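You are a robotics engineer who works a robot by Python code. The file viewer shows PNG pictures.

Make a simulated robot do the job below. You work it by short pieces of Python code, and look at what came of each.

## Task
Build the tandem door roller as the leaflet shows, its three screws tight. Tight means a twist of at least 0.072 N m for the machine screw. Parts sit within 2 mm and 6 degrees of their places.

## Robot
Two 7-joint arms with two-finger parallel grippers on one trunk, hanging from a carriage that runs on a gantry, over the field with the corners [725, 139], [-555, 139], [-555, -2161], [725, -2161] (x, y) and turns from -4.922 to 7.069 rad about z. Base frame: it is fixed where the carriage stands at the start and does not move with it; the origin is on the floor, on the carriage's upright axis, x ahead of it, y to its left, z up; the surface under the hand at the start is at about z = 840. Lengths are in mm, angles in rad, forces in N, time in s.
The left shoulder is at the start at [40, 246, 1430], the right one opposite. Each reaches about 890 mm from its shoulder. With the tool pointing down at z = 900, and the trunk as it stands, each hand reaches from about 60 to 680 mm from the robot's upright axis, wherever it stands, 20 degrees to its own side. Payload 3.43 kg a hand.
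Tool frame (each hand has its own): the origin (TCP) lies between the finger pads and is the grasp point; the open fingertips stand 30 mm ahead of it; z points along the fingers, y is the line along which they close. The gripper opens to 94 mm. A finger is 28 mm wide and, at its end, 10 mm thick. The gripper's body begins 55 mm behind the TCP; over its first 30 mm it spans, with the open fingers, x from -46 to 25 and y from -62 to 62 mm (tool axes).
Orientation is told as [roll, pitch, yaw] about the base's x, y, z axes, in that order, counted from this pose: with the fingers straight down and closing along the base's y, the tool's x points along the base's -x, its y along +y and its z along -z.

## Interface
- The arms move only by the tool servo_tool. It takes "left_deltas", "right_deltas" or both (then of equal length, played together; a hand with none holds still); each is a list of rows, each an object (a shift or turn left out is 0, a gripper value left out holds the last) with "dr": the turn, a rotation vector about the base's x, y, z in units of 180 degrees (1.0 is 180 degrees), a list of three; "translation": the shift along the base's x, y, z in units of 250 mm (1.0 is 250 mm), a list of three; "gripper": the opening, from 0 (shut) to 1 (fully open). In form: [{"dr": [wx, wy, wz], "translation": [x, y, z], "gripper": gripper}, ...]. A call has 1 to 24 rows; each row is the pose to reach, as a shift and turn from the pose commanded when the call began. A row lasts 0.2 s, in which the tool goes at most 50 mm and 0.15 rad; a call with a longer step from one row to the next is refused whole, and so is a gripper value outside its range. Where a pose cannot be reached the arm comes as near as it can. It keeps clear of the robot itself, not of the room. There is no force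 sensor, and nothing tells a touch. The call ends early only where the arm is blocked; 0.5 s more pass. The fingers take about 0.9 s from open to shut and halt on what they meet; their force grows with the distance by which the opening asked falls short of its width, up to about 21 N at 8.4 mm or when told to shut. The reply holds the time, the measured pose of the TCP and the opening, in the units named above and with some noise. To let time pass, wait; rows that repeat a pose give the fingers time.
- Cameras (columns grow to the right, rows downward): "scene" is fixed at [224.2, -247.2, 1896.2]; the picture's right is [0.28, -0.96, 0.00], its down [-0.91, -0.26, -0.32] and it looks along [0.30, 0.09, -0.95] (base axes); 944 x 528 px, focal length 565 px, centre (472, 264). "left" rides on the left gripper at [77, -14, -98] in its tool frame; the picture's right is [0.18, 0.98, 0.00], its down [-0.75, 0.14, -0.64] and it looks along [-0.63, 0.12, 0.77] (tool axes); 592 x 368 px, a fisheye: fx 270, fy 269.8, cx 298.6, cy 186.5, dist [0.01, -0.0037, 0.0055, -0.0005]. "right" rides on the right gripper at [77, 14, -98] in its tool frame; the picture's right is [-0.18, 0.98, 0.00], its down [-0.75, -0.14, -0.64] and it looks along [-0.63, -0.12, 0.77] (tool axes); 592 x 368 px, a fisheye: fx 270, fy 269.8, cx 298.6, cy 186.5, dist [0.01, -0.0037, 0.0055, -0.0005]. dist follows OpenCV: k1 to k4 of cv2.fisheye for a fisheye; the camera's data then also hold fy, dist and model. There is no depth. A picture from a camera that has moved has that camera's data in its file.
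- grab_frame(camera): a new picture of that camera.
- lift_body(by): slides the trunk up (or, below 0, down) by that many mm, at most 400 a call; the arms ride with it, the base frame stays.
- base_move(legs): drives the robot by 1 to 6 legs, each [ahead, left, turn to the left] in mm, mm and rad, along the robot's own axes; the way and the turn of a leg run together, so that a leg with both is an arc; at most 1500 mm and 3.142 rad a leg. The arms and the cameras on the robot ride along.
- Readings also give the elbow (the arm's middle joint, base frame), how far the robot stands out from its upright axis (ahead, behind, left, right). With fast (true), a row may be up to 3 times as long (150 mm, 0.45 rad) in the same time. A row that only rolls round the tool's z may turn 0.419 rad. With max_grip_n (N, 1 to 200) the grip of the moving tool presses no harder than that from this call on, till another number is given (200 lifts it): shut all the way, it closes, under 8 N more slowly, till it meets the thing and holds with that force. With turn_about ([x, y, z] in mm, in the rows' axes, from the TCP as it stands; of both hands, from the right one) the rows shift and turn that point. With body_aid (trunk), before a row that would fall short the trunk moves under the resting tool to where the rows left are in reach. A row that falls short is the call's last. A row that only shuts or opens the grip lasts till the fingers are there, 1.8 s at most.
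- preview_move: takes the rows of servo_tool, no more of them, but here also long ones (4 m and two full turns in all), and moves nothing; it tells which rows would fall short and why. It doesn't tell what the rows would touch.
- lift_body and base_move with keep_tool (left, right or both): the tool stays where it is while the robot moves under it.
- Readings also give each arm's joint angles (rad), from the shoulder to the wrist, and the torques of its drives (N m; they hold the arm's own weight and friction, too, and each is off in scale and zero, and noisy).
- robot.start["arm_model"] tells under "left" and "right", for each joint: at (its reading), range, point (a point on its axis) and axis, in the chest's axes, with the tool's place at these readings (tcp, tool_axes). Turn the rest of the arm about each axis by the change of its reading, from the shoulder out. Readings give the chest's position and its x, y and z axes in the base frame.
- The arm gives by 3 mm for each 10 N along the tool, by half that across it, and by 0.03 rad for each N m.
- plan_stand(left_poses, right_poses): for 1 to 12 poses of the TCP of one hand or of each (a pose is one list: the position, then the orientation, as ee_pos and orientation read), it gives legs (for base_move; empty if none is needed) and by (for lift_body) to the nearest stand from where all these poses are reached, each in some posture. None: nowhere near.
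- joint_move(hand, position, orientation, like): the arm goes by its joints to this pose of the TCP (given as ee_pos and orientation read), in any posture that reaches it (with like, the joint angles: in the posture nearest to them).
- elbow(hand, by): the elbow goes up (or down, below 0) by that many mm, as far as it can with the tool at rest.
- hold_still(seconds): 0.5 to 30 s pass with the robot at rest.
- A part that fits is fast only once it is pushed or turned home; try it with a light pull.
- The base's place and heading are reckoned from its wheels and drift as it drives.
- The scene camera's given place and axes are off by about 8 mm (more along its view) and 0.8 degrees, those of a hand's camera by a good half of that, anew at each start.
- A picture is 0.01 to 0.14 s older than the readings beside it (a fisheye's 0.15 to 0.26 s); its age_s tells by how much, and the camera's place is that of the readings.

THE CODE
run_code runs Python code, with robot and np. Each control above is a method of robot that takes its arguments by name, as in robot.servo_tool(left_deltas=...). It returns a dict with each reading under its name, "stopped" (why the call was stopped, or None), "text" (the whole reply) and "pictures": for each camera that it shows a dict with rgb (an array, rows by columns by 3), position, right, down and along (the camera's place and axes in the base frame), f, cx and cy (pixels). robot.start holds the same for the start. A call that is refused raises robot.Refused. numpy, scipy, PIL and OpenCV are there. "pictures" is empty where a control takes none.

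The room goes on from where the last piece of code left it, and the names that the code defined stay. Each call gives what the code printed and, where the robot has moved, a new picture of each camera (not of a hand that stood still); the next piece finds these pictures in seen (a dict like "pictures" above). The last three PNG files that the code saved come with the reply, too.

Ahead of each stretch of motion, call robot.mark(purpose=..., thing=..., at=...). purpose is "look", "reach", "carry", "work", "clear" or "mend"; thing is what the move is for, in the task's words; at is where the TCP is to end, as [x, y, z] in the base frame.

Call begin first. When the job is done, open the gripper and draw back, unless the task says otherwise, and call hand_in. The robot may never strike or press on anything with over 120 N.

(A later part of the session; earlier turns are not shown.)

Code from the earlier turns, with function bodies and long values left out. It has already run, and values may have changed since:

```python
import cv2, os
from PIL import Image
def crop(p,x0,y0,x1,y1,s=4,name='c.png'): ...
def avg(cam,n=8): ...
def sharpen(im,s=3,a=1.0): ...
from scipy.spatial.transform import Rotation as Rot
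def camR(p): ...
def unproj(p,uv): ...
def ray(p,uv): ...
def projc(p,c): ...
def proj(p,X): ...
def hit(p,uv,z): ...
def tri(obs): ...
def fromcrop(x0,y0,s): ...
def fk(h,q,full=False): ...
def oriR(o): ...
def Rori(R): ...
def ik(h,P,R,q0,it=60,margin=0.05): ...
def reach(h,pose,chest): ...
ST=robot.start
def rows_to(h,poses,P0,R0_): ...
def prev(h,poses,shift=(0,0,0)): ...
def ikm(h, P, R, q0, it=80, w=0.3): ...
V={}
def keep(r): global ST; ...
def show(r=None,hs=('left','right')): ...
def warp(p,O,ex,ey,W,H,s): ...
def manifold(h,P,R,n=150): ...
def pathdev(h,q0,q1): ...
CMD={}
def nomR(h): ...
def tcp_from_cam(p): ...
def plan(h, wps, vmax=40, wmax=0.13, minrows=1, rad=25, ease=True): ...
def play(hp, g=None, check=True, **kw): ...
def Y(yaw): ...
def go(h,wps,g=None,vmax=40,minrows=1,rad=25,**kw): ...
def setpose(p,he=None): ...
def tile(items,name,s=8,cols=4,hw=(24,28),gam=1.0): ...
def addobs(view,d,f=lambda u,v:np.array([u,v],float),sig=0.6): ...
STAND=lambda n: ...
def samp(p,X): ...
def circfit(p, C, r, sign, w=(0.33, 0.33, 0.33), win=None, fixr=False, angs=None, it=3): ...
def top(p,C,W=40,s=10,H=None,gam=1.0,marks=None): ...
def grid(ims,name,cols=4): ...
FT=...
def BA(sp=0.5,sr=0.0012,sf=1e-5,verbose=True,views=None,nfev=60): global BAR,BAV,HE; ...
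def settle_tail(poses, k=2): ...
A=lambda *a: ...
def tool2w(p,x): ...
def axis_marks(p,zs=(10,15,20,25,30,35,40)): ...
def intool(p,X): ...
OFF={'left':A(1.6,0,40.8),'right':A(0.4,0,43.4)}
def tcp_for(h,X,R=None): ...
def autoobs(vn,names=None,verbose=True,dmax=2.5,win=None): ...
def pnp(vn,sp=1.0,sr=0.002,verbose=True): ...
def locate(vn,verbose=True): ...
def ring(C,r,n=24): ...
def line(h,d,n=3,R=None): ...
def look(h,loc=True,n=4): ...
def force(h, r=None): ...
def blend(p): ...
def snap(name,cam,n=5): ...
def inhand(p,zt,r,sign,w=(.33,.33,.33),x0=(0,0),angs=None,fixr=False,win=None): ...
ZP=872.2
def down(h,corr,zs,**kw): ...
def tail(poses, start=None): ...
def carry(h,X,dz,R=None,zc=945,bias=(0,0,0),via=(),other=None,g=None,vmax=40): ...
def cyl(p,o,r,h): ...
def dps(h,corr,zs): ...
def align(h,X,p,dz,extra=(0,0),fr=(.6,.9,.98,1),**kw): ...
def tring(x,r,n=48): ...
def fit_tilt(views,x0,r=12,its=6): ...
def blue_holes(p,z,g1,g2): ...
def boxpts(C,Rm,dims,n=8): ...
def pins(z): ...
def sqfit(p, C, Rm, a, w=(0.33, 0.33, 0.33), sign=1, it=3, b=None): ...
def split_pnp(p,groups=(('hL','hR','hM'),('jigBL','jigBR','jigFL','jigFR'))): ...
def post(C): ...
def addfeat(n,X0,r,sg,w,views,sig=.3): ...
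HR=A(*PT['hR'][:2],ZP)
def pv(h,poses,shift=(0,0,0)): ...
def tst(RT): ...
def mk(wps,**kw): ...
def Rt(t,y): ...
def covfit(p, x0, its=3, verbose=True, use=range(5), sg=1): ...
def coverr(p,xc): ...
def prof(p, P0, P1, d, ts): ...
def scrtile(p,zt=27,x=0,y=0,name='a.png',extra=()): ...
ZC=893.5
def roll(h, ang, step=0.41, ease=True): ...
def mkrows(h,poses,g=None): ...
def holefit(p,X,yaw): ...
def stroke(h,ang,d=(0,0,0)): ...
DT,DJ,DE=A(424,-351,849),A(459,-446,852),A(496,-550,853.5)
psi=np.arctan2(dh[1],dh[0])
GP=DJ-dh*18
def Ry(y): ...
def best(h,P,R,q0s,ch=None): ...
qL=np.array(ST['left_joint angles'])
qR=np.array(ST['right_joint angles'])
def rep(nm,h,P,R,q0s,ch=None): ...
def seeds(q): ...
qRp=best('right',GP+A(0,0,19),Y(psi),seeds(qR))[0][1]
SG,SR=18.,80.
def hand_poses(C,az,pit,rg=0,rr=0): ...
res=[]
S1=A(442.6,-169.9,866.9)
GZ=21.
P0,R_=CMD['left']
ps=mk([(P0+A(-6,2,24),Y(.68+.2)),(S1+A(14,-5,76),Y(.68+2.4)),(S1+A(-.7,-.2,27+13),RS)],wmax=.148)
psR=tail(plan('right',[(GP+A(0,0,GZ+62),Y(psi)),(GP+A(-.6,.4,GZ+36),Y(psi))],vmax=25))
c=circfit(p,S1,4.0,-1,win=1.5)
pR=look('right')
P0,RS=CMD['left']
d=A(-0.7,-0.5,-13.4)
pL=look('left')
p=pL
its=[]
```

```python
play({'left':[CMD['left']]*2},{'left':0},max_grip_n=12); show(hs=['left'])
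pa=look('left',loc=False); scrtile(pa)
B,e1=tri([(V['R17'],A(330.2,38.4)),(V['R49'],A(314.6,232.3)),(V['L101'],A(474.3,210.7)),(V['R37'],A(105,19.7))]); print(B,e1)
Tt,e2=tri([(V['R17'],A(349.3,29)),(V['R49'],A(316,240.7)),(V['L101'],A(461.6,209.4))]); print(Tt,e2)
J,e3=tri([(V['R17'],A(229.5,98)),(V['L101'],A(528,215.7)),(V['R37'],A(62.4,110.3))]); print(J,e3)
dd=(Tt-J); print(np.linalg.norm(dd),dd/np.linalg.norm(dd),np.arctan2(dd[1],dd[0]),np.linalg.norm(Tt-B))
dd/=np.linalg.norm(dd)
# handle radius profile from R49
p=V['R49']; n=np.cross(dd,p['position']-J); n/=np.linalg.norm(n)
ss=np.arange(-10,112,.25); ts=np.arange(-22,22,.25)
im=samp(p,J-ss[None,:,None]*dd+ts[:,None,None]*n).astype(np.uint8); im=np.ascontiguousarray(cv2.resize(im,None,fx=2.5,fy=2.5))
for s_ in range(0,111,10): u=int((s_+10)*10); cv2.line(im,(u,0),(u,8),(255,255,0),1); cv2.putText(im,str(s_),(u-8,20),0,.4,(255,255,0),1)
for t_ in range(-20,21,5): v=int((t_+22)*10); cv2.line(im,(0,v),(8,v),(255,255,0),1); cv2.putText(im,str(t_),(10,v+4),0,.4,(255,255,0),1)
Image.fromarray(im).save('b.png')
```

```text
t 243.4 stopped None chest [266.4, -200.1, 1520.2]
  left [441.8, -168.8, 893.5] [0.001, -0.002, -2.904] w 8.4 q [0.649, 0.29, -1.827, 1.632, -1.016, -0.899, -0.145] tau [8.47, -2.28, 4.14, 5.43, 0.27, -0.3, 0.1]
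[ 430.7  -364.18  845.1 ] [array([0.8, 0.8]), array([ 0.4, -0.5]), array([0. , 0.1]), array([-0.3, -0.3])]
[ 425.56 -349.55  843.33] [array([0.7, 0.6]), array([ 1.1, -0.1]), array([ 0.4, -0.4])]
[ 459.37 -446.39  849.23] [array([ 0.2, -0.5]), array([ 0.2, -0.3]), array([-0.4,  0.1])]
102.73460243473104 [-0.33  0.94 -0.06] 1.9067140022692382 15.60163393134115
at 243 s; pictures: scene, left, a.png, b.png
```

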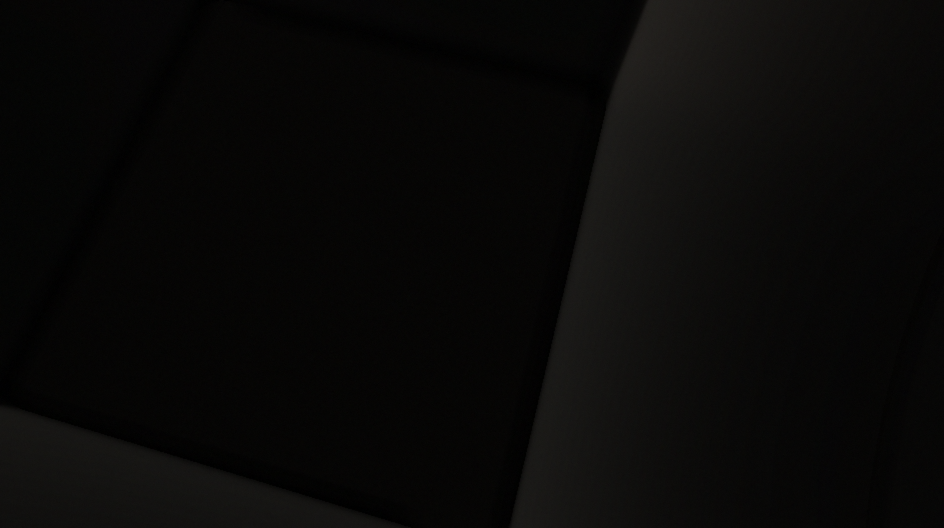

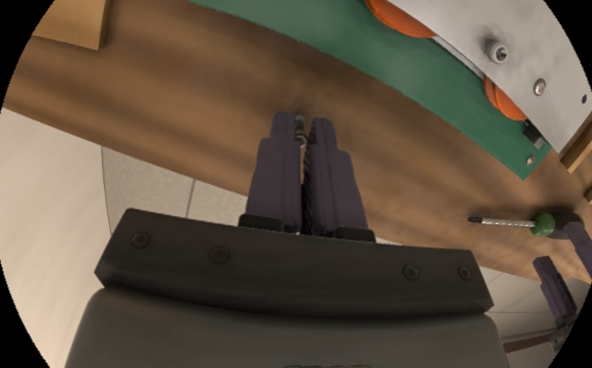

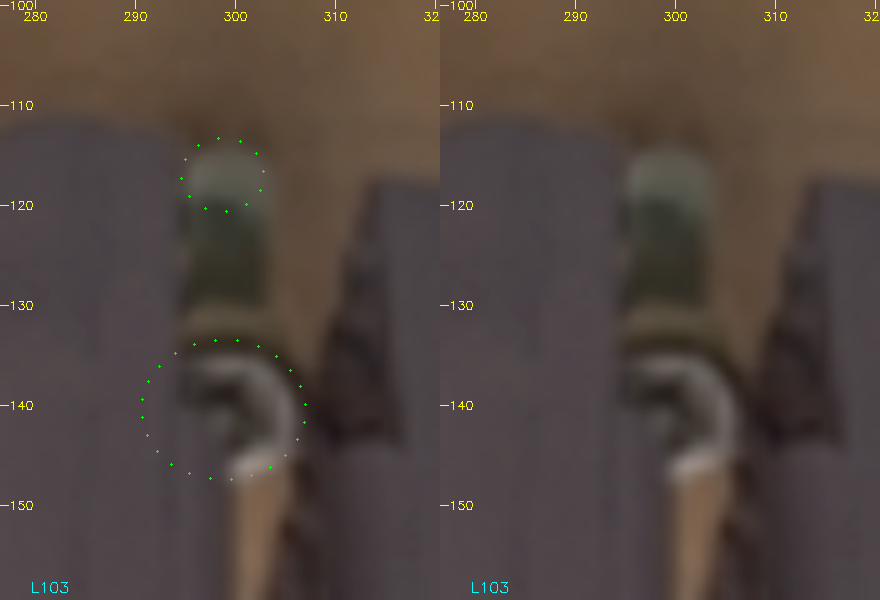

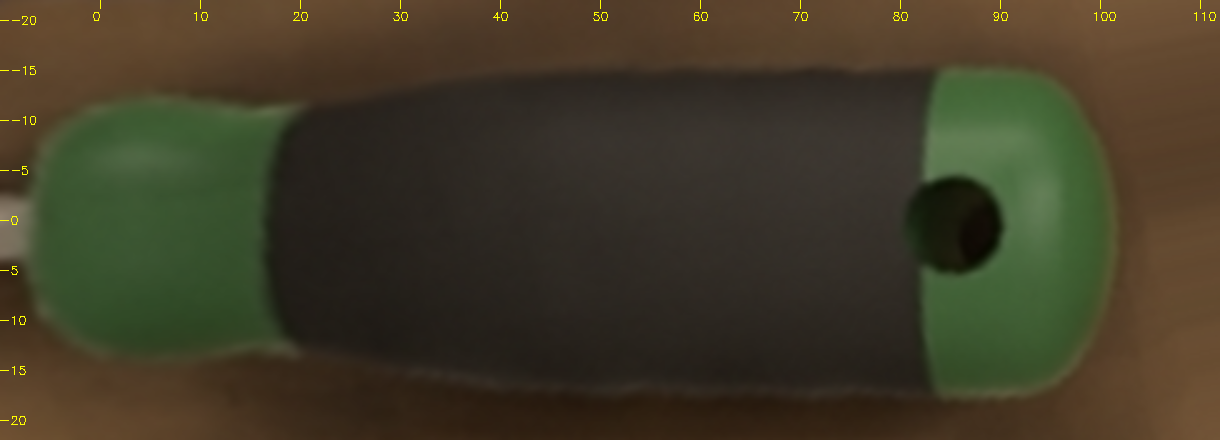

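```python
OFF['left']=A(-0.15,0.4,55.0)
XH3=A(HR[0]+.4,HR[1]-.6,ZC); RS=Y(-0.3)
P0,R_=CMD['left']; T=tcp_for('left',XH3+A(0,0,4.5),RS)+A(-.2,.2,-.8)
robot.mark(purpose='carry',thing='screw',at=T.tolist())
first=[(P0+A(0,0,z),R_) for z in (3,10,22)]
ps=mk([(P0+A(4,-4,72),Y(-2.9+.5)),(T+A(-8,8,14),Y(-.4)),(T,RS)],wmax=.148); print(len(ps))
GZ=22.; SG=17.; GP=J-SG*dd+0.9*n; psi=1.907
PR0,RR=CMD['right']; d=GP+A(0,0,GZ)-pR['tcp'][0]; print(d); d[:2]*=.8
psR=[(PR0+d*f,Y(psi)) for f in (.1,.28,.5,.7,.86,.95,.99,1)]
play({'left':ps,'right':psR},{'right':[46,46,44,42,40]}); show()
pL=look('left'); p=pL
Xr=holefit(p,XH3,-.3); print('hole',Xr-HR,'err',tool2w(p,OFF['left'])-Xr,'cmd-vis',CMD['left'][0]-p['tcp'][0])
scrtile(pL,26.8,-.15,.4,extra=[(pL,proj(pL,XH3),proj(pL,ring(Xr,2.75,16)))])
pR=look('right')
```

```text
25
[ -0.1    0.7  -36.36]
t 248.7 stopped None chest [265.8, -201.1, 1522.0]
  left [552.8, -285.7, 951.8] [0.001, 0.0, -0.303] w 8.4 q [0.834, -0.059, -1.702, 1.285, -1.251, -0.679, 2.545] tau [12.67, -5.85, 5.88, 3.99, 0.32, -0.27, 0.1]
  right [464.1, -461.4, 871.9] [-0.003, 0.002, 1.905] w 40.4 q [0.679, 0.894, -1.918, 1.778, -0.52, -0.695, 0.253] tau [8.87, 5.9, 2.78, 4.25, 0.02, 0.12, 0.06]
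L104 n 5 ['b2a', 'b2b', 'jigFL', 'jigFR', 'caR'] rms 0.10 tcp [ 553.93 -285.82  952.3 ] ori(mrad) [   2.33    0.46 -300.26] d [ 1.3  -0.03 -0.49]
hole [ 0.72 -0.35 21.3 ] err [-0.88  0.28  3.8 ] cmd-vis [ 0.37 -0.2  -0.1 ]
R50 n 0 [] rms nan tcp [ 464.41 -462.27  872.37] ori(mrad) [  -3.    2. 1905.] d [0. 0. 0.]
at 249 s; pictures: scene, right, left, a.png
```

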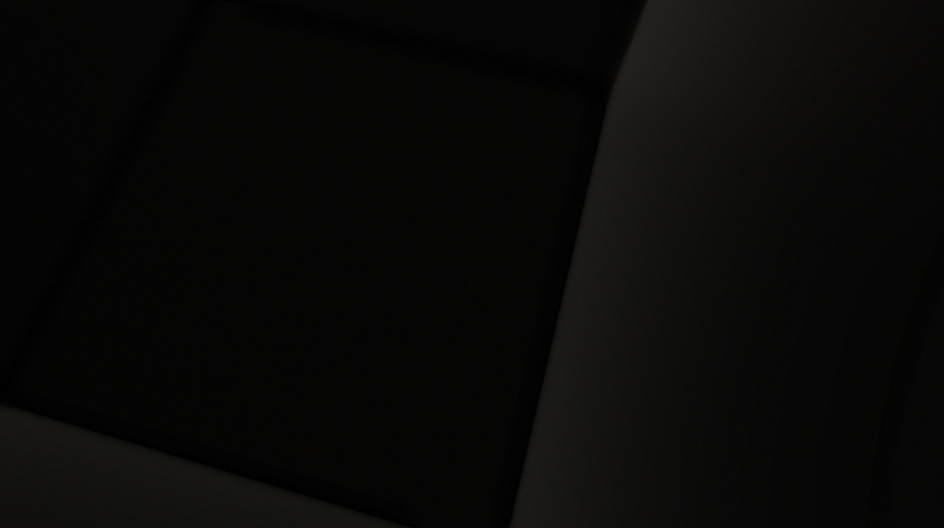

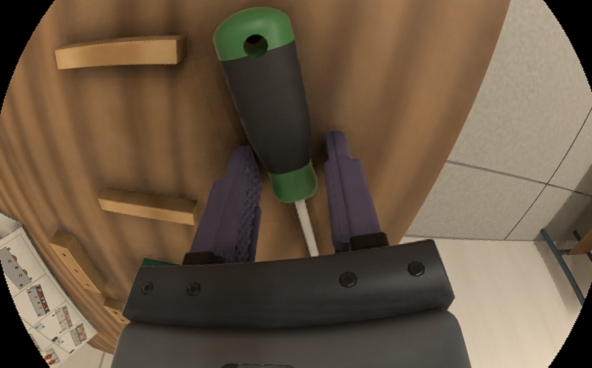

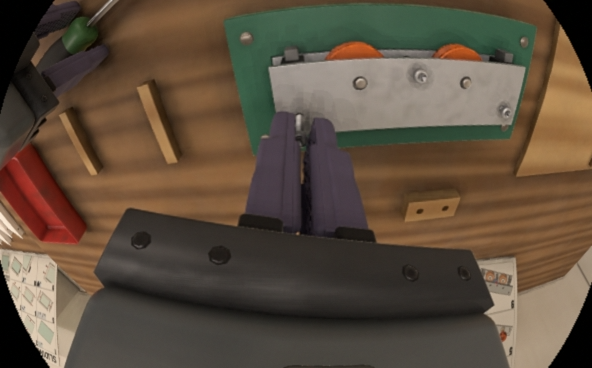

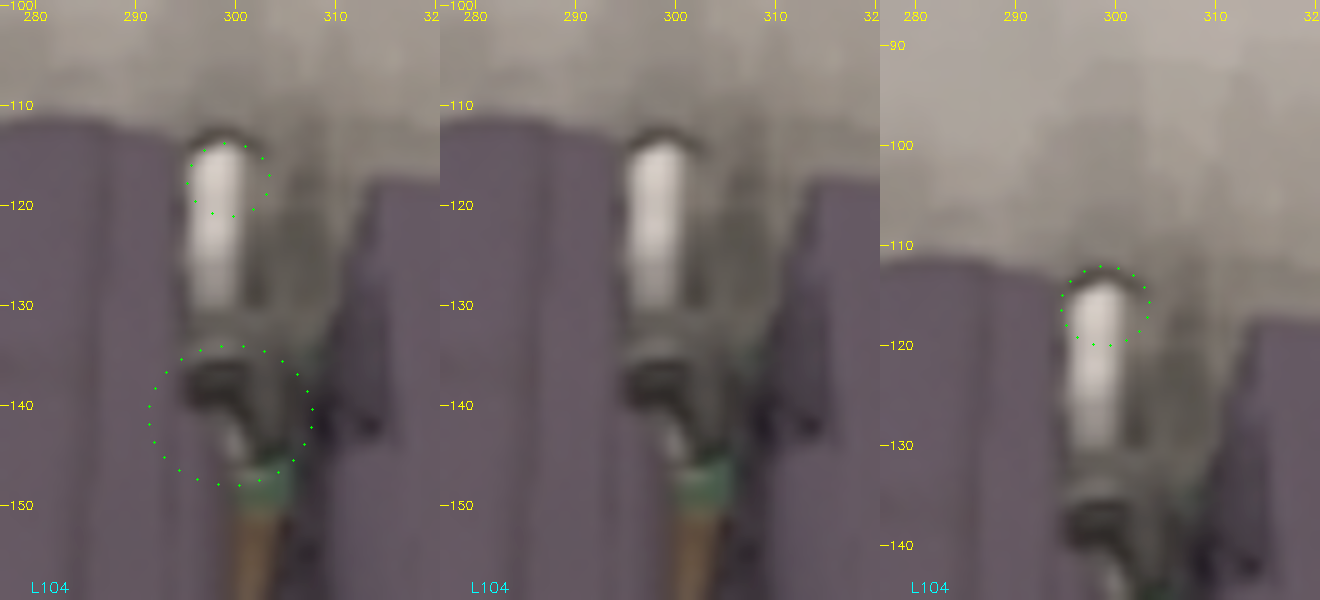

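```python
OFF['left']=A(0,0.25,55.0)
down('left',(0.85,-0.05),[1.4,2.3,2.6,2.6]); show(hs=['left'])
pL=look('left'); p=pL; print(tool2w(pL,OFF['left'])-Xr,'cmd-vis',CMD['left'][0]-p['tcp'][0])
scrtile(pL,26.8,0,.25,extra=[(pL,proj(pL,XH3),proj(pL,ring(Xr,2.75,16)))])
```

```text
t 249.6 stopped None chest [265.8, -201.1, 1522.0]
  left [554.1, -286.1, 950.5] [0.003, -0.002, -0.303] w 8.4 q [0.834, -0.063, -1.703, 1.271, -1.243, -0.675, 2.534] tau [12.39, -6.64, 5.76, 3.94, 0.25, -0.28, 0.11]
L105 n 5 ['b2a', 'b2b', 'jigFL', 'jigFR', 'caR'] rms 0.08 tcp [ 555.32 -286.46  949.86] ori(mrad) [   2.81   -1.   -300.27] d [ 0.96 -0.08 -1.32]
[ 0.41 -0.46  1.36] cmd-vis [-0.17  0.39 -0.26]
at 250 s; pictures: scene, a.png
```

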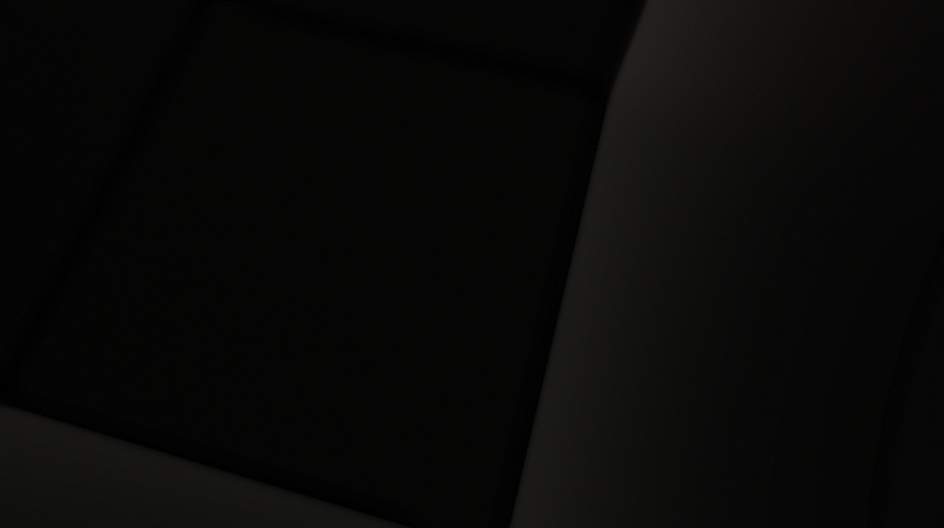

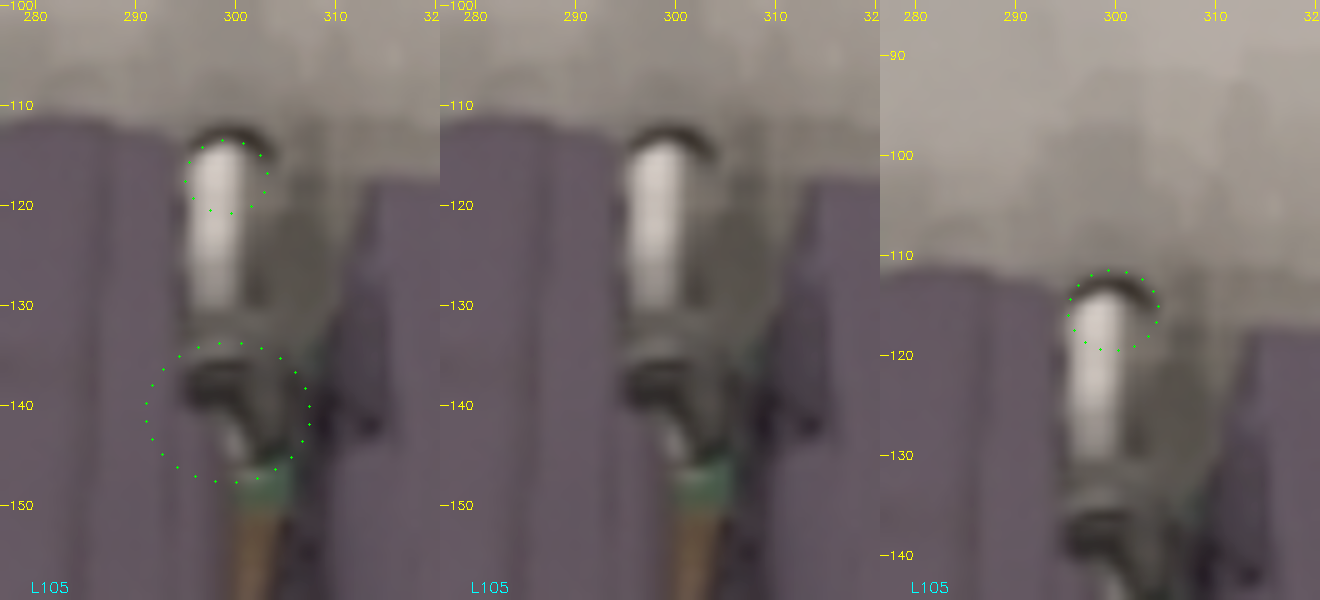

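```python
down('left',(-0.25,0.35),[0.6,1.6,3,4,4.4,4.4]); show(hs=['left'])
pL=look('left'); p=pL; print(tool2w(pL,OFF['left'])-Xr,'cmd-vis',CMD['left'][0]-p['tcp'][0])
scrtile(pL,26.8,0,.25,extra=[(pL,proj(pL,XH3),proj(pL,ring(Xr,2.75,16)))])
```

```text
t 250.9 stopped None chest [265.8, -201.1, 1522.0]
  left [555.1, -286.2, 945.4] [0.003, 0.0, -0.303] w 8.4 q [0.829, -0.065, -1.709, 1.258, -1.229, -0.675, 2.52] tau [12.53, -5.97, 6.01, 4.27, 0.3, -0.26, 0.11]
L106 n 5 ['b2a', 'b2b', 'jigFL', 'jigFR', 'caR'] rms 0.07 tcp [ 555.25 -286.51  945.53] ori(mrad) [   3.54    0.5  -300.88] d [ 0.5  -0.25 -0.81]
[ 0.27 -0.44 -2.97] cmd-vis [-0.34  0.79 -0.33]
at 251 s; pictures: scene, left, a.png
```

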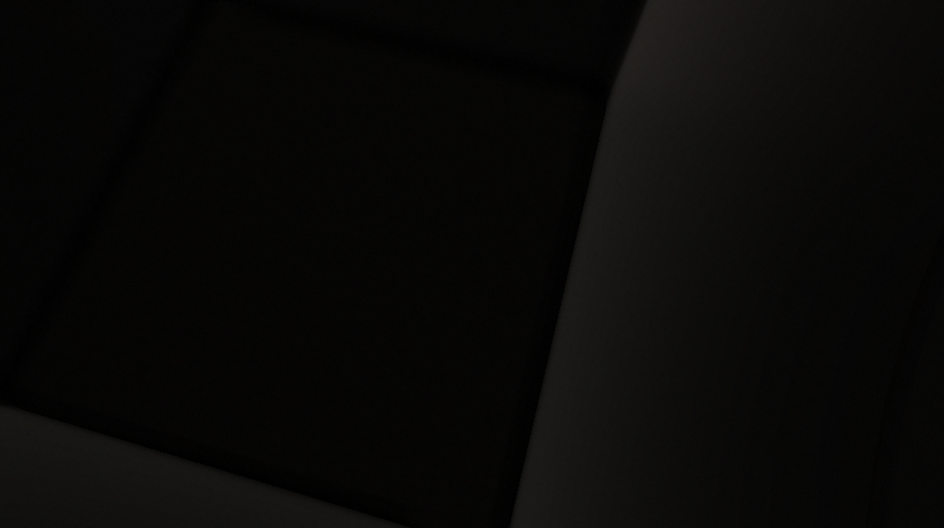

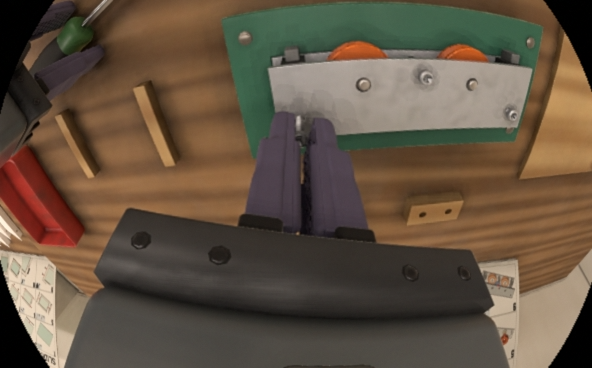

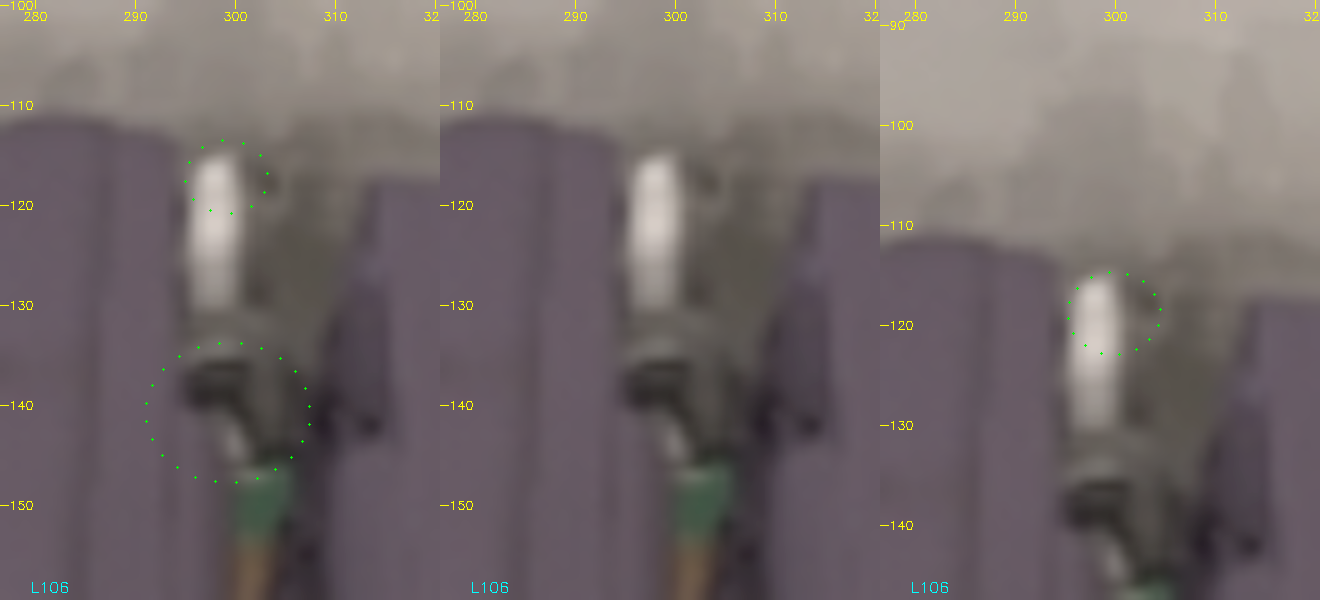

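```python
down('left',(-0.45,0.4),[1,2.6,5.5,9.5,13,16,18,19.2,19.9,20]); show(hs=['left'])
pL=look('left'); p=pL; print(tool2w(pL,OFF['left'])-A(Xr[0],Xr[1],ZP),'cmd-vis',CMD['left'][0]-p['tcp'][0])
print(ST["left joints allow a turn about the tool's z of"]); print(pv('left',stroke('left',5.2)))
scrtile(pL,26.8,0,.25,extra=[(pL,proj(pL,XH3),proj(pL,ring(Xr,2.75,16)))])
```

```text
t 253.0 stopped None chest [265.9, -201.0, 1522.1]
  left [554.2, -286.0, 928.2] [0.003, 0.0, -0.303] w 8.4 q [0.806, -0.072, -1.73, 1.206, -1.168, -0.67, 2.464] tau [11.07, -6.08, 5.05, 2.84, 0.62, -0.31, 0.11]
L107 n 4 ['b2a', 'b2b', 'jigFR', 'caR'] rms 0.35 tcp [ 554.69 -285.73  927.18] ori(mrad) [   4.21    1.83 -300.4 ] d [ 1.38  0.18 -1.39]
[-0.34  0.4  -0.02] cmd-vis [-0.24  0.41 -1.98]
[6.109, -2.967]
every row is in reach
at 253 s; pictures: scene, left, a.png
```

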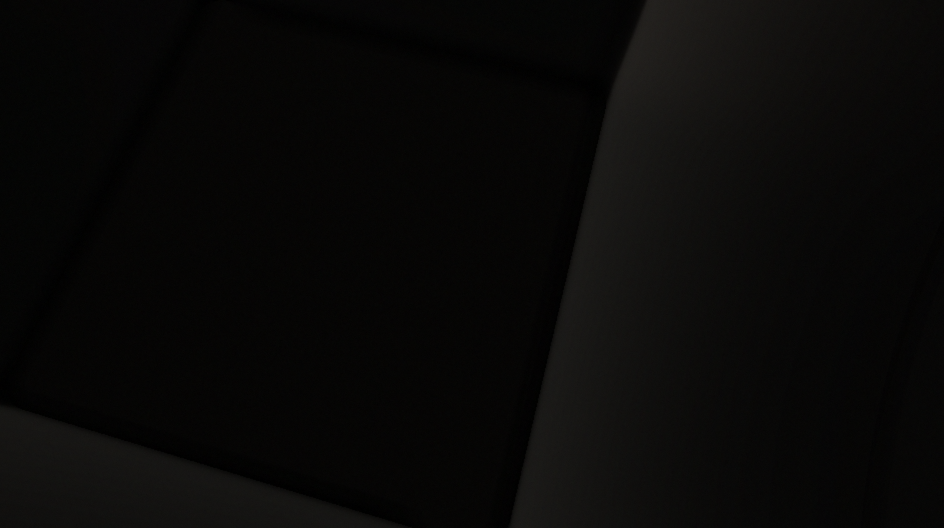

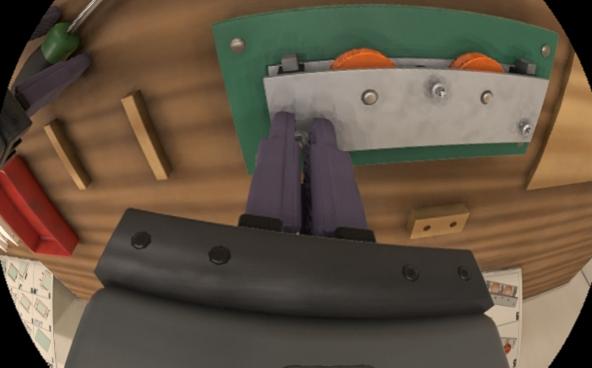

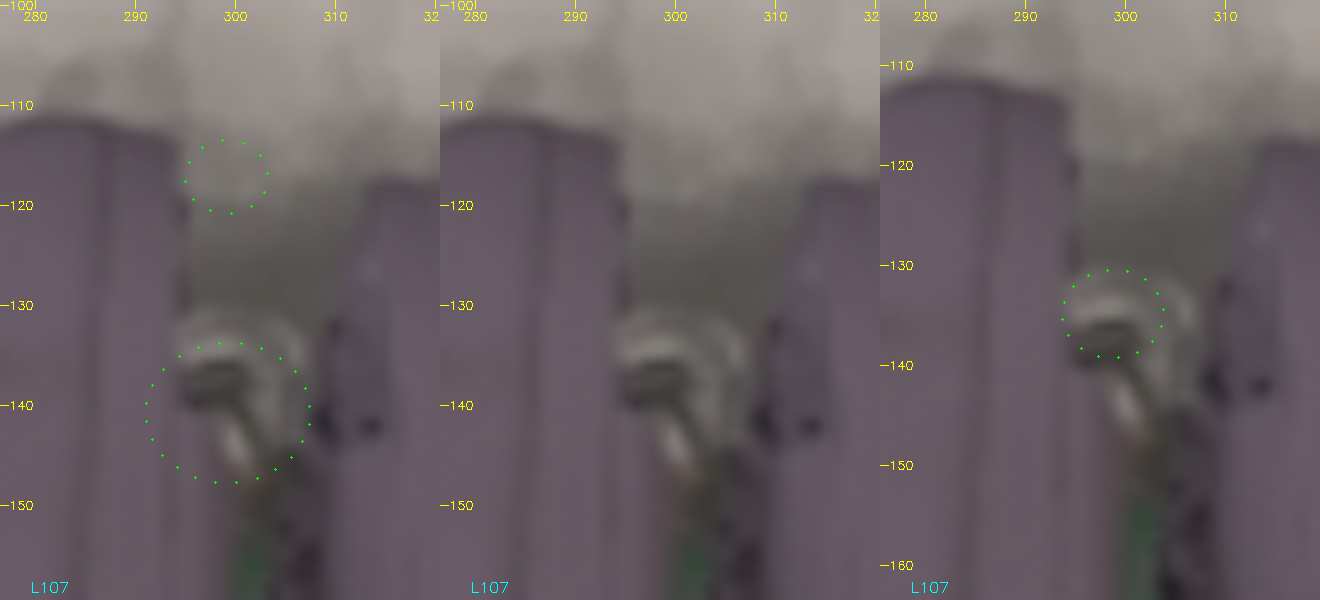

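```python
robot.mark(purpose='work',thing='screw',at=CMD['left'][0].tolist())
ps=stroke('left',5.2,(0,0,0)); play({'left':ps+[ps[-1]]*2}); show(hs=['left'])
pL=look('left'); p=pL; print(tool2w(pL,OFF['left'])-A(Xr[0],Xr[1],ZP),'cmd-vis',CMD['left'][0]-p['tcp'][0])
scrtile(pL,26.8,0,.25,extra=[(pL,proj(pL,XH3),proj(pL,ring(Xr,2.75,16)))])
```

```text
t 256.3 stopped None chest [265.8, -200.9, 1521.7]
  left [554.2, -283.7, 925.7] [0.004, -0.002, 0.783] w 8.4 q [1.065, -0.199, -2.142, 1.251, -0.99, -0.333, -2.435] tau [13.76, -6.46, 6.88, 0.82, 0.84, -0.42, 0.16]
L108 n 5 ['b3a', 'b3b', 'b3c', 'jigBR', 'jigFR'] rms 0.13 tcp [ 554.86 -285.36  925.5 ] ori(mrad) [  3.81  -2.19 790.23] d [ 0.5  -1.17 -0.95]
[-0.46  0.68 -1.69] cmd-vis [-0.41  0.04 -0.3 ]
at 256 s; pictures: scene, left, a.png
```

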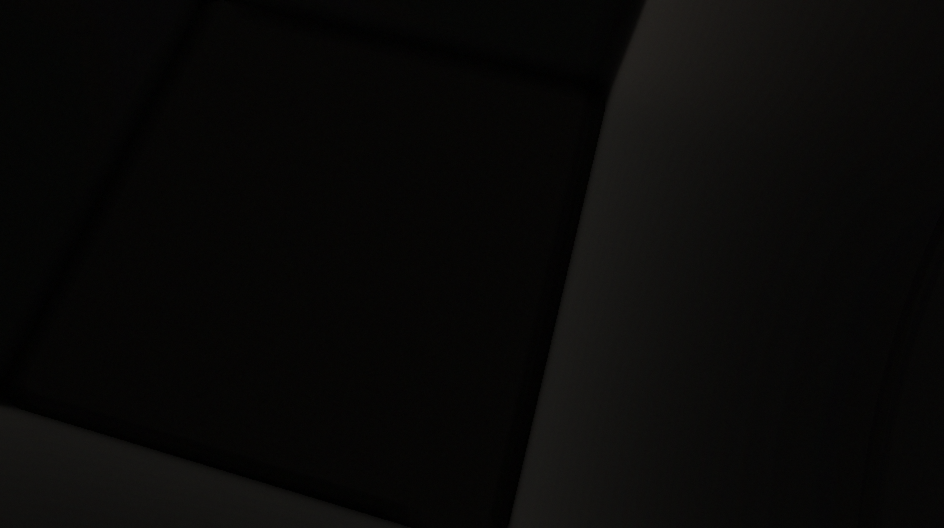

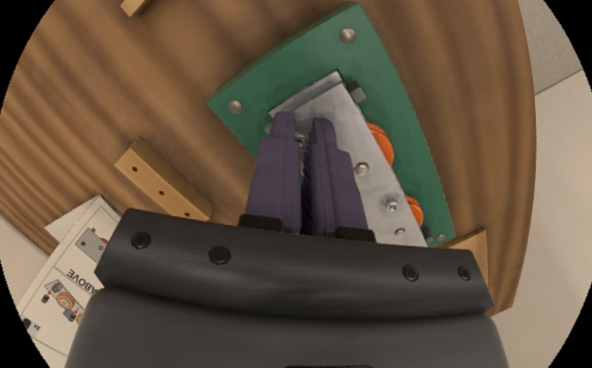

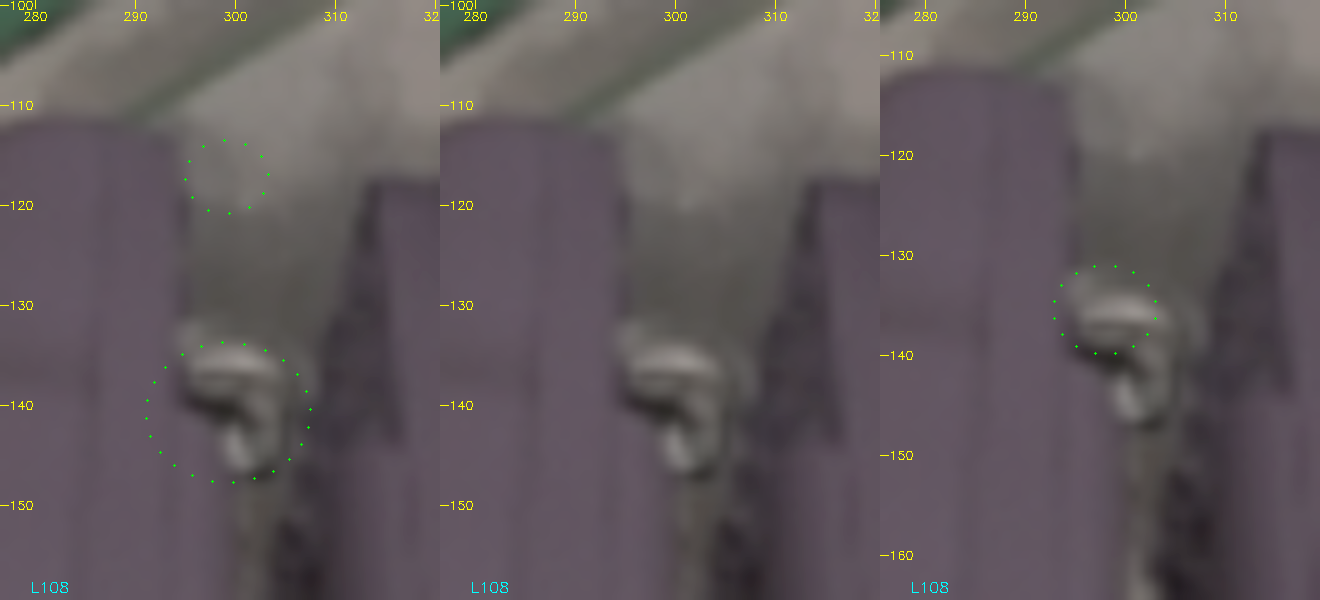

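```python
def unroll(p,J,dd,name=None,s0=-110,s1=112,sc=5):
    n=np.cross(dd,p['position']-J); n/=np.linalg.norm(n)
    ss=np.arange(s0,s1,1/sc); ts=np.arange(-24,24,1/sc)
    im=np.ascontiguousarray(samp(p,J-ss[None,:,None]*dd+ts[:,None,None]*n).astype(np.uint8))
    im=(255*(im/255.)**.7).astype(np.uint8)
    for s_ in range(int(np.ceil(s0/10))*10,s1,10): u=int((s_-s0)*sc); cv2.line(im,(u,0),(u,8),(255,255,0),1); cv2.putText(im,str(s_),(u-8,20),0,.4,(255,255,0),1)
    for t_ in range(-20,21,5): v=int((t_+24)*sc); cv2.line(im,(0,v),(8,v),(255,255,0),1); cv2.putText(im,str(t_),(10,v+4),0,.4,(255,255,0),1)
    for t_ in (-16,0,16): im[int((t_+24)*sc),::6]=(0,255,0)
    for t_ in (-2.75,2.75): im[int((t_+24)*sc),:int(-s0*sc):6]=(0,255,0)
    cv2.putText(im,p['name'],(40,im.shape[0]-8),0,.5,(0,255,255),1)
    if name: Image.fromarray(im).save(name)
    return im
pR=look('right',loc=False)
dT=A(-np.cos(.0575),0,np.sin(.0575)); JT=A(0,0,GZ)+SG*dT   # expected joint and direction in the right tool frame
unroll(pR,tool2w(pR,JT),pR['tcp'][1]@dT,'a.png',s0=-70,sc=7);
```

```text
at 256 s; pictures: a.png
```

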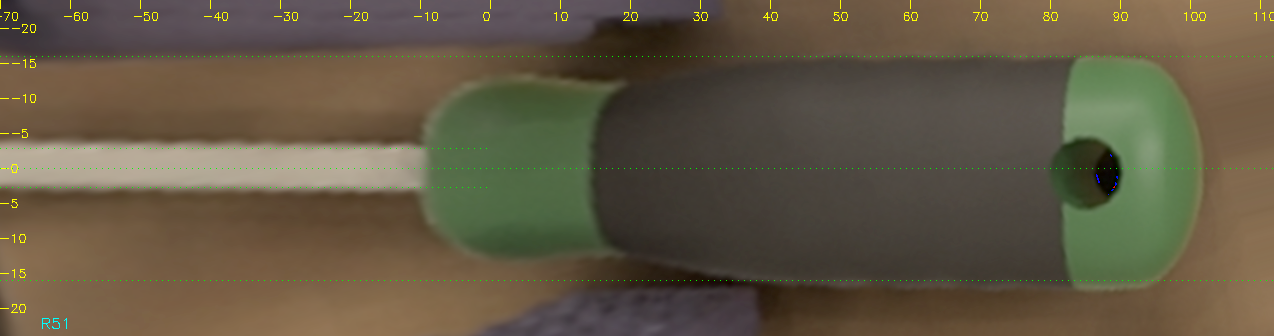

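```python
robot.mark(purpose='reach',thing='screwdriver',at=CMD['right'][0].tolist())
P0,R_=CMD['left']; PICK=CMD['right']
play({'left':[(P0+A(0,0,z),R_) for z in (.3,.5,.5,.5,.5,.5)],'right':[CMD['right']]*6},{'left':17,'right':0},max_grip_n=200); show()
pR=look('right',loc=False); pL=look('left')
unroll(pR,tool2w(pR,JT),pR['tcp'][1]@dT,'a.png',s0=-70,sc=7); scrtile(pL,name='b.png')
```

```text
t 258.1 stopped None chest [265.8, -201.2, 1521.7]
  left [553.9, -284.5, 926.4] [0.004, 0.0, 0.785] w 17.2 q [1.065, -0.199, -2.142, 1.251, -0.99, -0.333, -2.433] tau [13.16, -5.17, 6.13, 1.05, 0.27, -0.26, 0.1]
  right [464.2, -461.5, 871.8] [-0.003, 0.002, 1.905] w 27.5 q [0.679, 0.894, -1.918, 1.78, -0.52, -0.696, 0.253] tau [8.77, 5.51, 3.37, 4.49, -0.05, 0.24, 0.06]
L109 n 4 ['b3a', 'b3b', 'b3c', 'jigFR'] rms 0.12 tcp [ 555.13 -286.08  926.05] ori(mrad) [  4.25  -0.31 785.53] d [ 0.92 -1.35 -0.75]
at 258 s; pictures: scene, right, left, a.png, b.png
```

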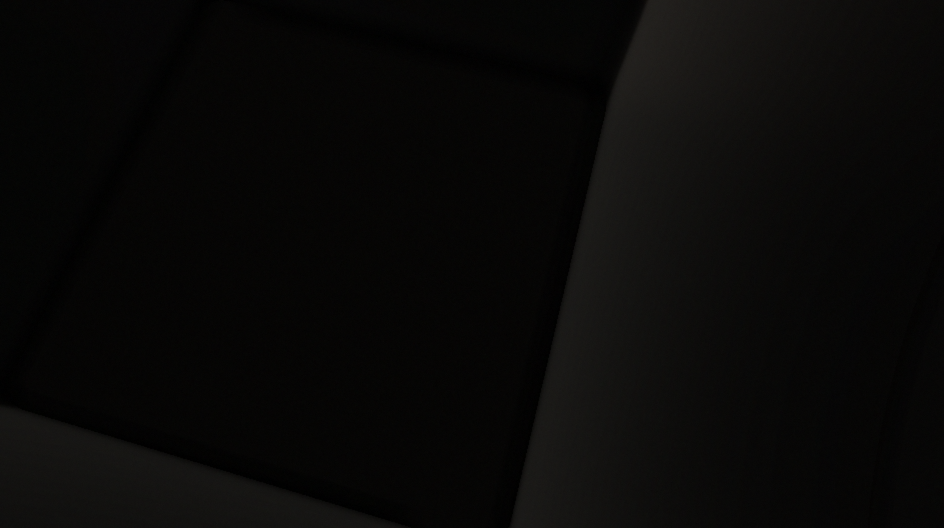

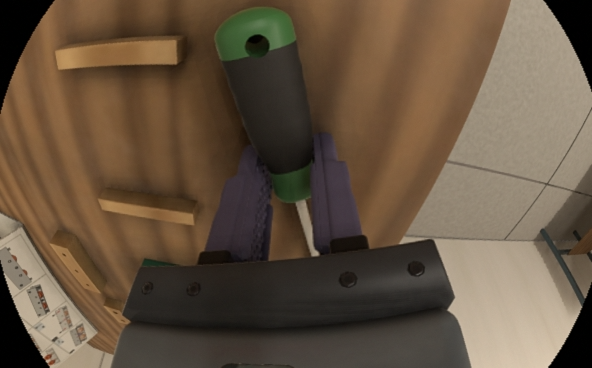

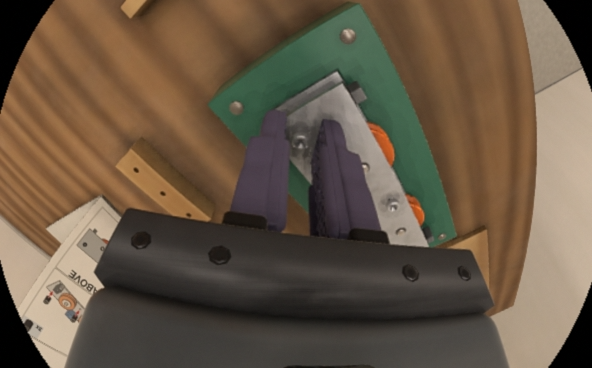

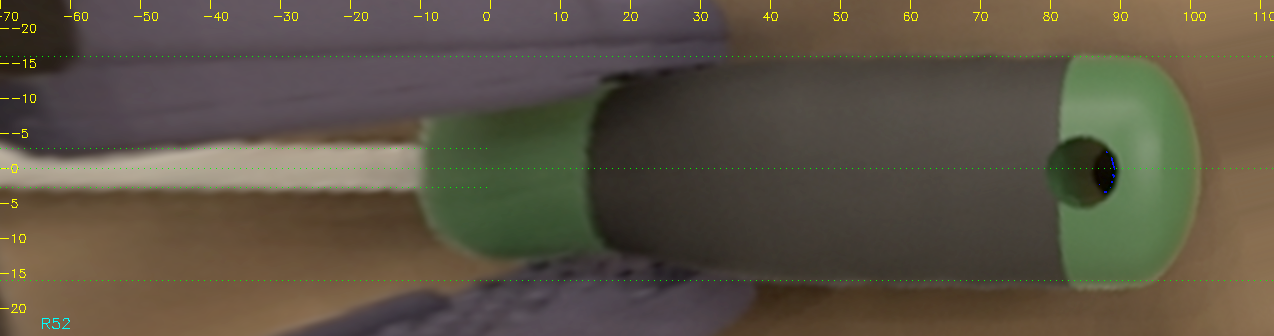

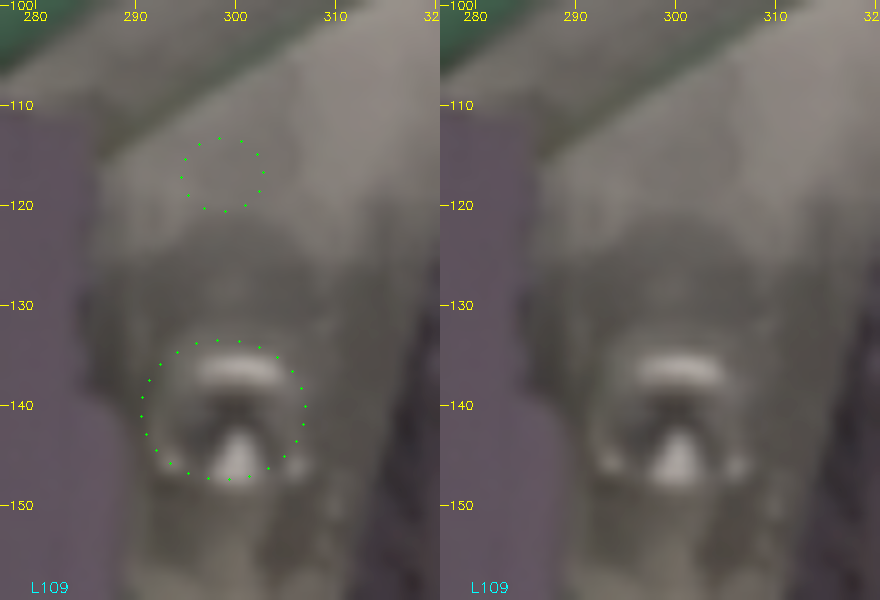

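```python
SR=75.; LT=102.7
def giver(C,az,pit):
    Rg=Y(az)@Rot.from_rotvec([0,pit-.0575,0]).as_matrix()
    return (C-Rg@A(0,0,GZ),Rg)
HC=A(620,-350,1020); az=np.radians(260); pit=.95
G=giver(HC,az,pit); dH=G[1]@dT; print(dH,G[1][:,2])
zz=G[1][:,2]-dH*(dH@G[1][:,2]); zz/=np.linalg.norm(zz); RL=np.stack([zz,np.cross(dH,zz),dH],1)
TL=HC-dH*(SR-SG); print(TL,Rori(RL))
def planfrom(h,first,wps,**kw):
    sv=CMD[h]; CMD[h]=first[-1]; ps=tail(plan(h,wps,**kw)); CMD[h]=sv; return first+ps
P0,R_=CMD['right']
psR=planfrom('right',[(P0+A(0,0,z),R_) for z in (3,10,22)],[(P0+A(5,-5,75),Y(2.1)),giver(A(560,-455,985),3.3,.3),giver(A(612,-385,1018),az-.15,.85),G],rad=40,wmax=.145)
P0,R_=CMD['left']
Rm=Rot.from_rotvec([-.2,0,0]).as_matrix()@Y(.785+1.9)
psL=planfrom('left',[(P0+A(0,0,z),R_) for z in (4,11)],[(P0+A(0,6,40),Y(.785+.25)),(A(600,-215,1080),Rm),(TL-dH*105,RL),(TL-dH*72,RL)],rad=40,wmax=.145)
print(len(psL),len(psR))
def handpts(P,R,h,w=50):
    s=-1 if h=='left' else 1
    pts=[(x,y,z) for x in (-14,14) for y in (-w/2-12,-w/2,w/2,w/2+12) for z in (31,0,-30)]+[(x,y,z) for x in (-46,-10,25) for y in (-62,-20,20,62) for z in (-55,-85,-115)]+[(x,14*s+y,z) for x in (55,105) for y in (-22,22) for z in (-80,-130)]
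    return P+np.array(pts)@R.T
def drv(P,R): return P+(JT-np.linspace(-LT,101,30)[:,None]*dT)@R.T
from scipy.spatial.distance import cdist
for i in range(max(len(psL),len(psR))):
    a=psL[min(i,len(psL)-1)]; b=psR[min(i,len(psR)-1)]
    print(i,np.round(a[0]),np.round(b[0]),round(cdist(handpts(*a,'left'),handpts(*b,'right',28)).min()),round(cdist(handpts(*a,'left'),drv(*b)).min()),'low',round(drv(*b)[:,2].min()))
def pv2(hp):
    n=max(len(v) for v in hp.values()); idx=np.unique(np.r_[np.linspace(0,n-1,min(n,24)).round().astype(int)])
    return robot.preview_move(**{h+'_deltas':mkrows(h,[v[min(i,len(v)-1)] for i in idx]) for h,v in hp.items()})['text']
print(pv2({'left':psL+[(TL,RL)],'right':psR}))
```

```text
[-0.1  -0.57 -0.81] [ 0.14  0.77 -0.63]
[ 625.86 -316.77 1067.18] [ 0.   -0.62 -1.75]
34 27
0 [ 554. -285.  930.] [ 464. -462.  876.] 23 134 low 847
1 [ 554. -285.  937.] [ 464. -462.  883.] 23 134 low 854
2 [ 554. -284.  944.] [ 464. -462.  895.] 19 131 low 866
3 [ 555. -280.  962.] [ 466. -464.  912.] 28 136 low 883
4 [ 558. -275.  974.] [ 476. -466.  948.] 30 138 low 919
5 [ 561. -270.  982.] [ 482. -465.  955.] 35 153 low 923
6 [ 565. -265.  992.] [ 490. -464.  962.] 53 165 low 926
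7 [ 569. -259. 1001.] [ 500. -463.  968.] 63 175 low 930
8 [ 573. -254. 1011.] [ 510. -462.  975.] 72 182 low 933
9 [ 576. -248. 1021.] [ 520. -460.  982.] 84 187 low 936
10 [ 580. -243. 1031.] [ 529. -459.  989.] 101 190 low 940
11 [ 584. -237. 1040.] [ 538. -456.  995.] 115 189 low 943
12 [ 588. -232. 1050.] [ 547. -453. 1000.] 113 184 low 945
13 [ 592. -228. 1059.] [ 555. -449. 1005.] 116 174 low 945
14 [ 595. -226. 1068.] [ 562. -444. 1010.] 124 159 low 943
15 [ 599. -224. 1076.] [ 570. -439. 1014.] 130 143 low 941
16 [ 602. -224. 1083.] [ 576. -433. 1017.] 125 127 low 938
17 [ 605. -225. 1089.] [ 582. -426. 1021.] 119 111 low 935
18 [ 608. -226. 1095.] [ 589. -420. 1024.] 117 95 low 933
19 [ 611. -228. 1101.] [ 595. -413. 1027.] 114 81 low 930
20 [ 613. -231. 1107.] [ 600. -407. 1030.] 108 70 low 928
21 [ 616. -233. 1112.] [ 604. -401. 1031.] 104 57 low 926
22 [ 619. -237. 1118.] [ 615. -373. 1034.] 86 30 low 924
23 [ 622. -240. 1123.] [ 616. -369. 1034.] 88 26 low 923
24 [ 624. -243. 1128.] [ 617. -367. 1034.] 93 30 low 923
25 [ 627. -246. 1134.] [ 617. -367. 1034.] 91 35 low 923
26 [ 630. -249. 1139.] [ 617. -367. 1034.] 88 40 low 923
27 [ 632. -252. 1143.] [ 617. -367. 1034.] 86 45 low 923
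28 [ 633. -254. 1145.] [ 617. -367. 1034.] 87 48 low 923
29 [ 634. -270. 1134.] [ 617. -367. 1034.] 82 38 low 923
30 [ 633. -274. 1128.] [ 617. -367. 1034.] 82 34 low 923
31 [ 633. -275. 1126.] [ 617. -367. 1034.] 83 33 low 923
32 [ 633. -275. 1126.] [ 617. -367. 1034.] 83 32 low 923
33 [ 633. -276. 1126.] [ 617. -367. 1034.] 83 32 low 923
every row is in reach
at 258 s; pictures: scene
```

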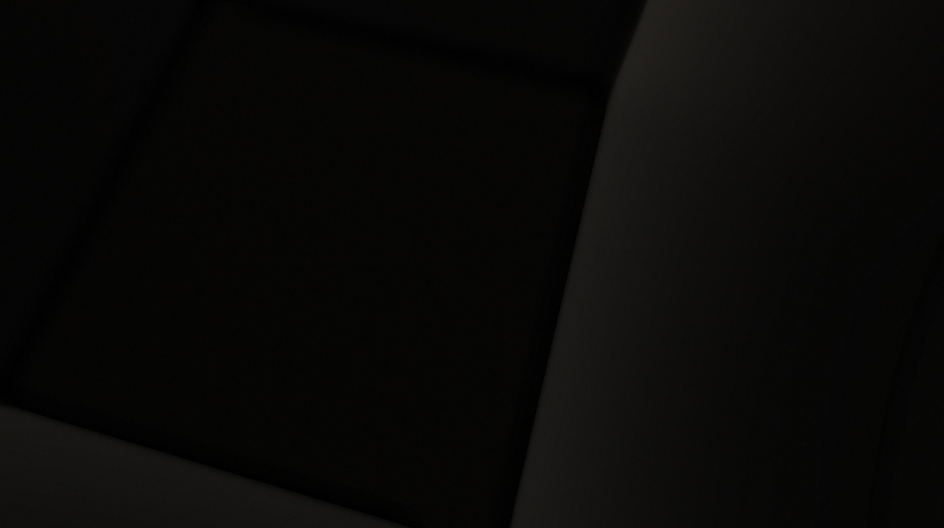

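```python
psR2=[CMD['right']]*4+psR
md=[]
for i in range(len(psL)):
    a=psL[i]; b=psR2[min(i,len(psR2)-1)]
    md.append((round(cdist(handpts(*a,'left'),handpts(*b,'right',28)).min()),round(cdist(handpts(*a,'left'),drv(*b)).min())))
print(md); assert min(m[0] for m in md)>=20 and min(m[1] for m in md)>=26
robot.mark(purpose='carry',thing='screwdriver',at=G[0].tolist())
play({'left':psL,'right':psR2},{'left':[17,17,17,30,52]}); show()
pR=look('right',loc=False); pL=look('left',loc=False)
Jw=tool2w(pR,JT); dw=pR['tcp'][1]@dT
grid([unroll(pR,Jw,dw,s0=-110,sc=5.5),unroll(pL,Jw,dw,s0=-110,sc=5.5)],'a.png',1)
print(intool(pL,Jw),pL['tcp'][1].T@dw)
```

```text
[(26, 135), (32, 138), (38, 140), (58, 148), (72, 154), (76, 157), (83, 158), (91, 163), (92, 162), (111, 181), (112, 194), (118, 204), (128, 210), (132, 212), (131, 210), (132, 201), (131, 188), (127, 172), (125, 157), (125, 140), (126, 124), (122, 109), (114, 92), (109, 77), (107, 66), (109, 61), (92, 44), (88, 46), (88, 48), (82, 38), (82, 34), (83, 33), (83, 32), (83, 32)]
t 265.7 stopped None chest [266.2, -202.2, 1518.9]
  left [632.3, -274.1, 1125.8] [-0.002, -0.62, -1.741] w 52.2 q [0.874, 0.382, -1.264, 1.763, -1.133, -0.284, 0.887] tau [14.74, -0.87, 7.43, 4.6, 1.29, 0.02, 0.12]
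  right [616.6, -367.0, 1034.0] [-0.001, 0.889, -1.745] w 27.5 q [1.1, 1.054, -2.093, 1.862, -0.072, 0.188, -2.395] tau [12.53, 4.28, 5.86, 3.32, 1.32, 0.86, 0.05]
[ -1.41   1.8  148.63] [-0. -0.  1.]
at 266 s; pictures: scene, right, left, a.png
```

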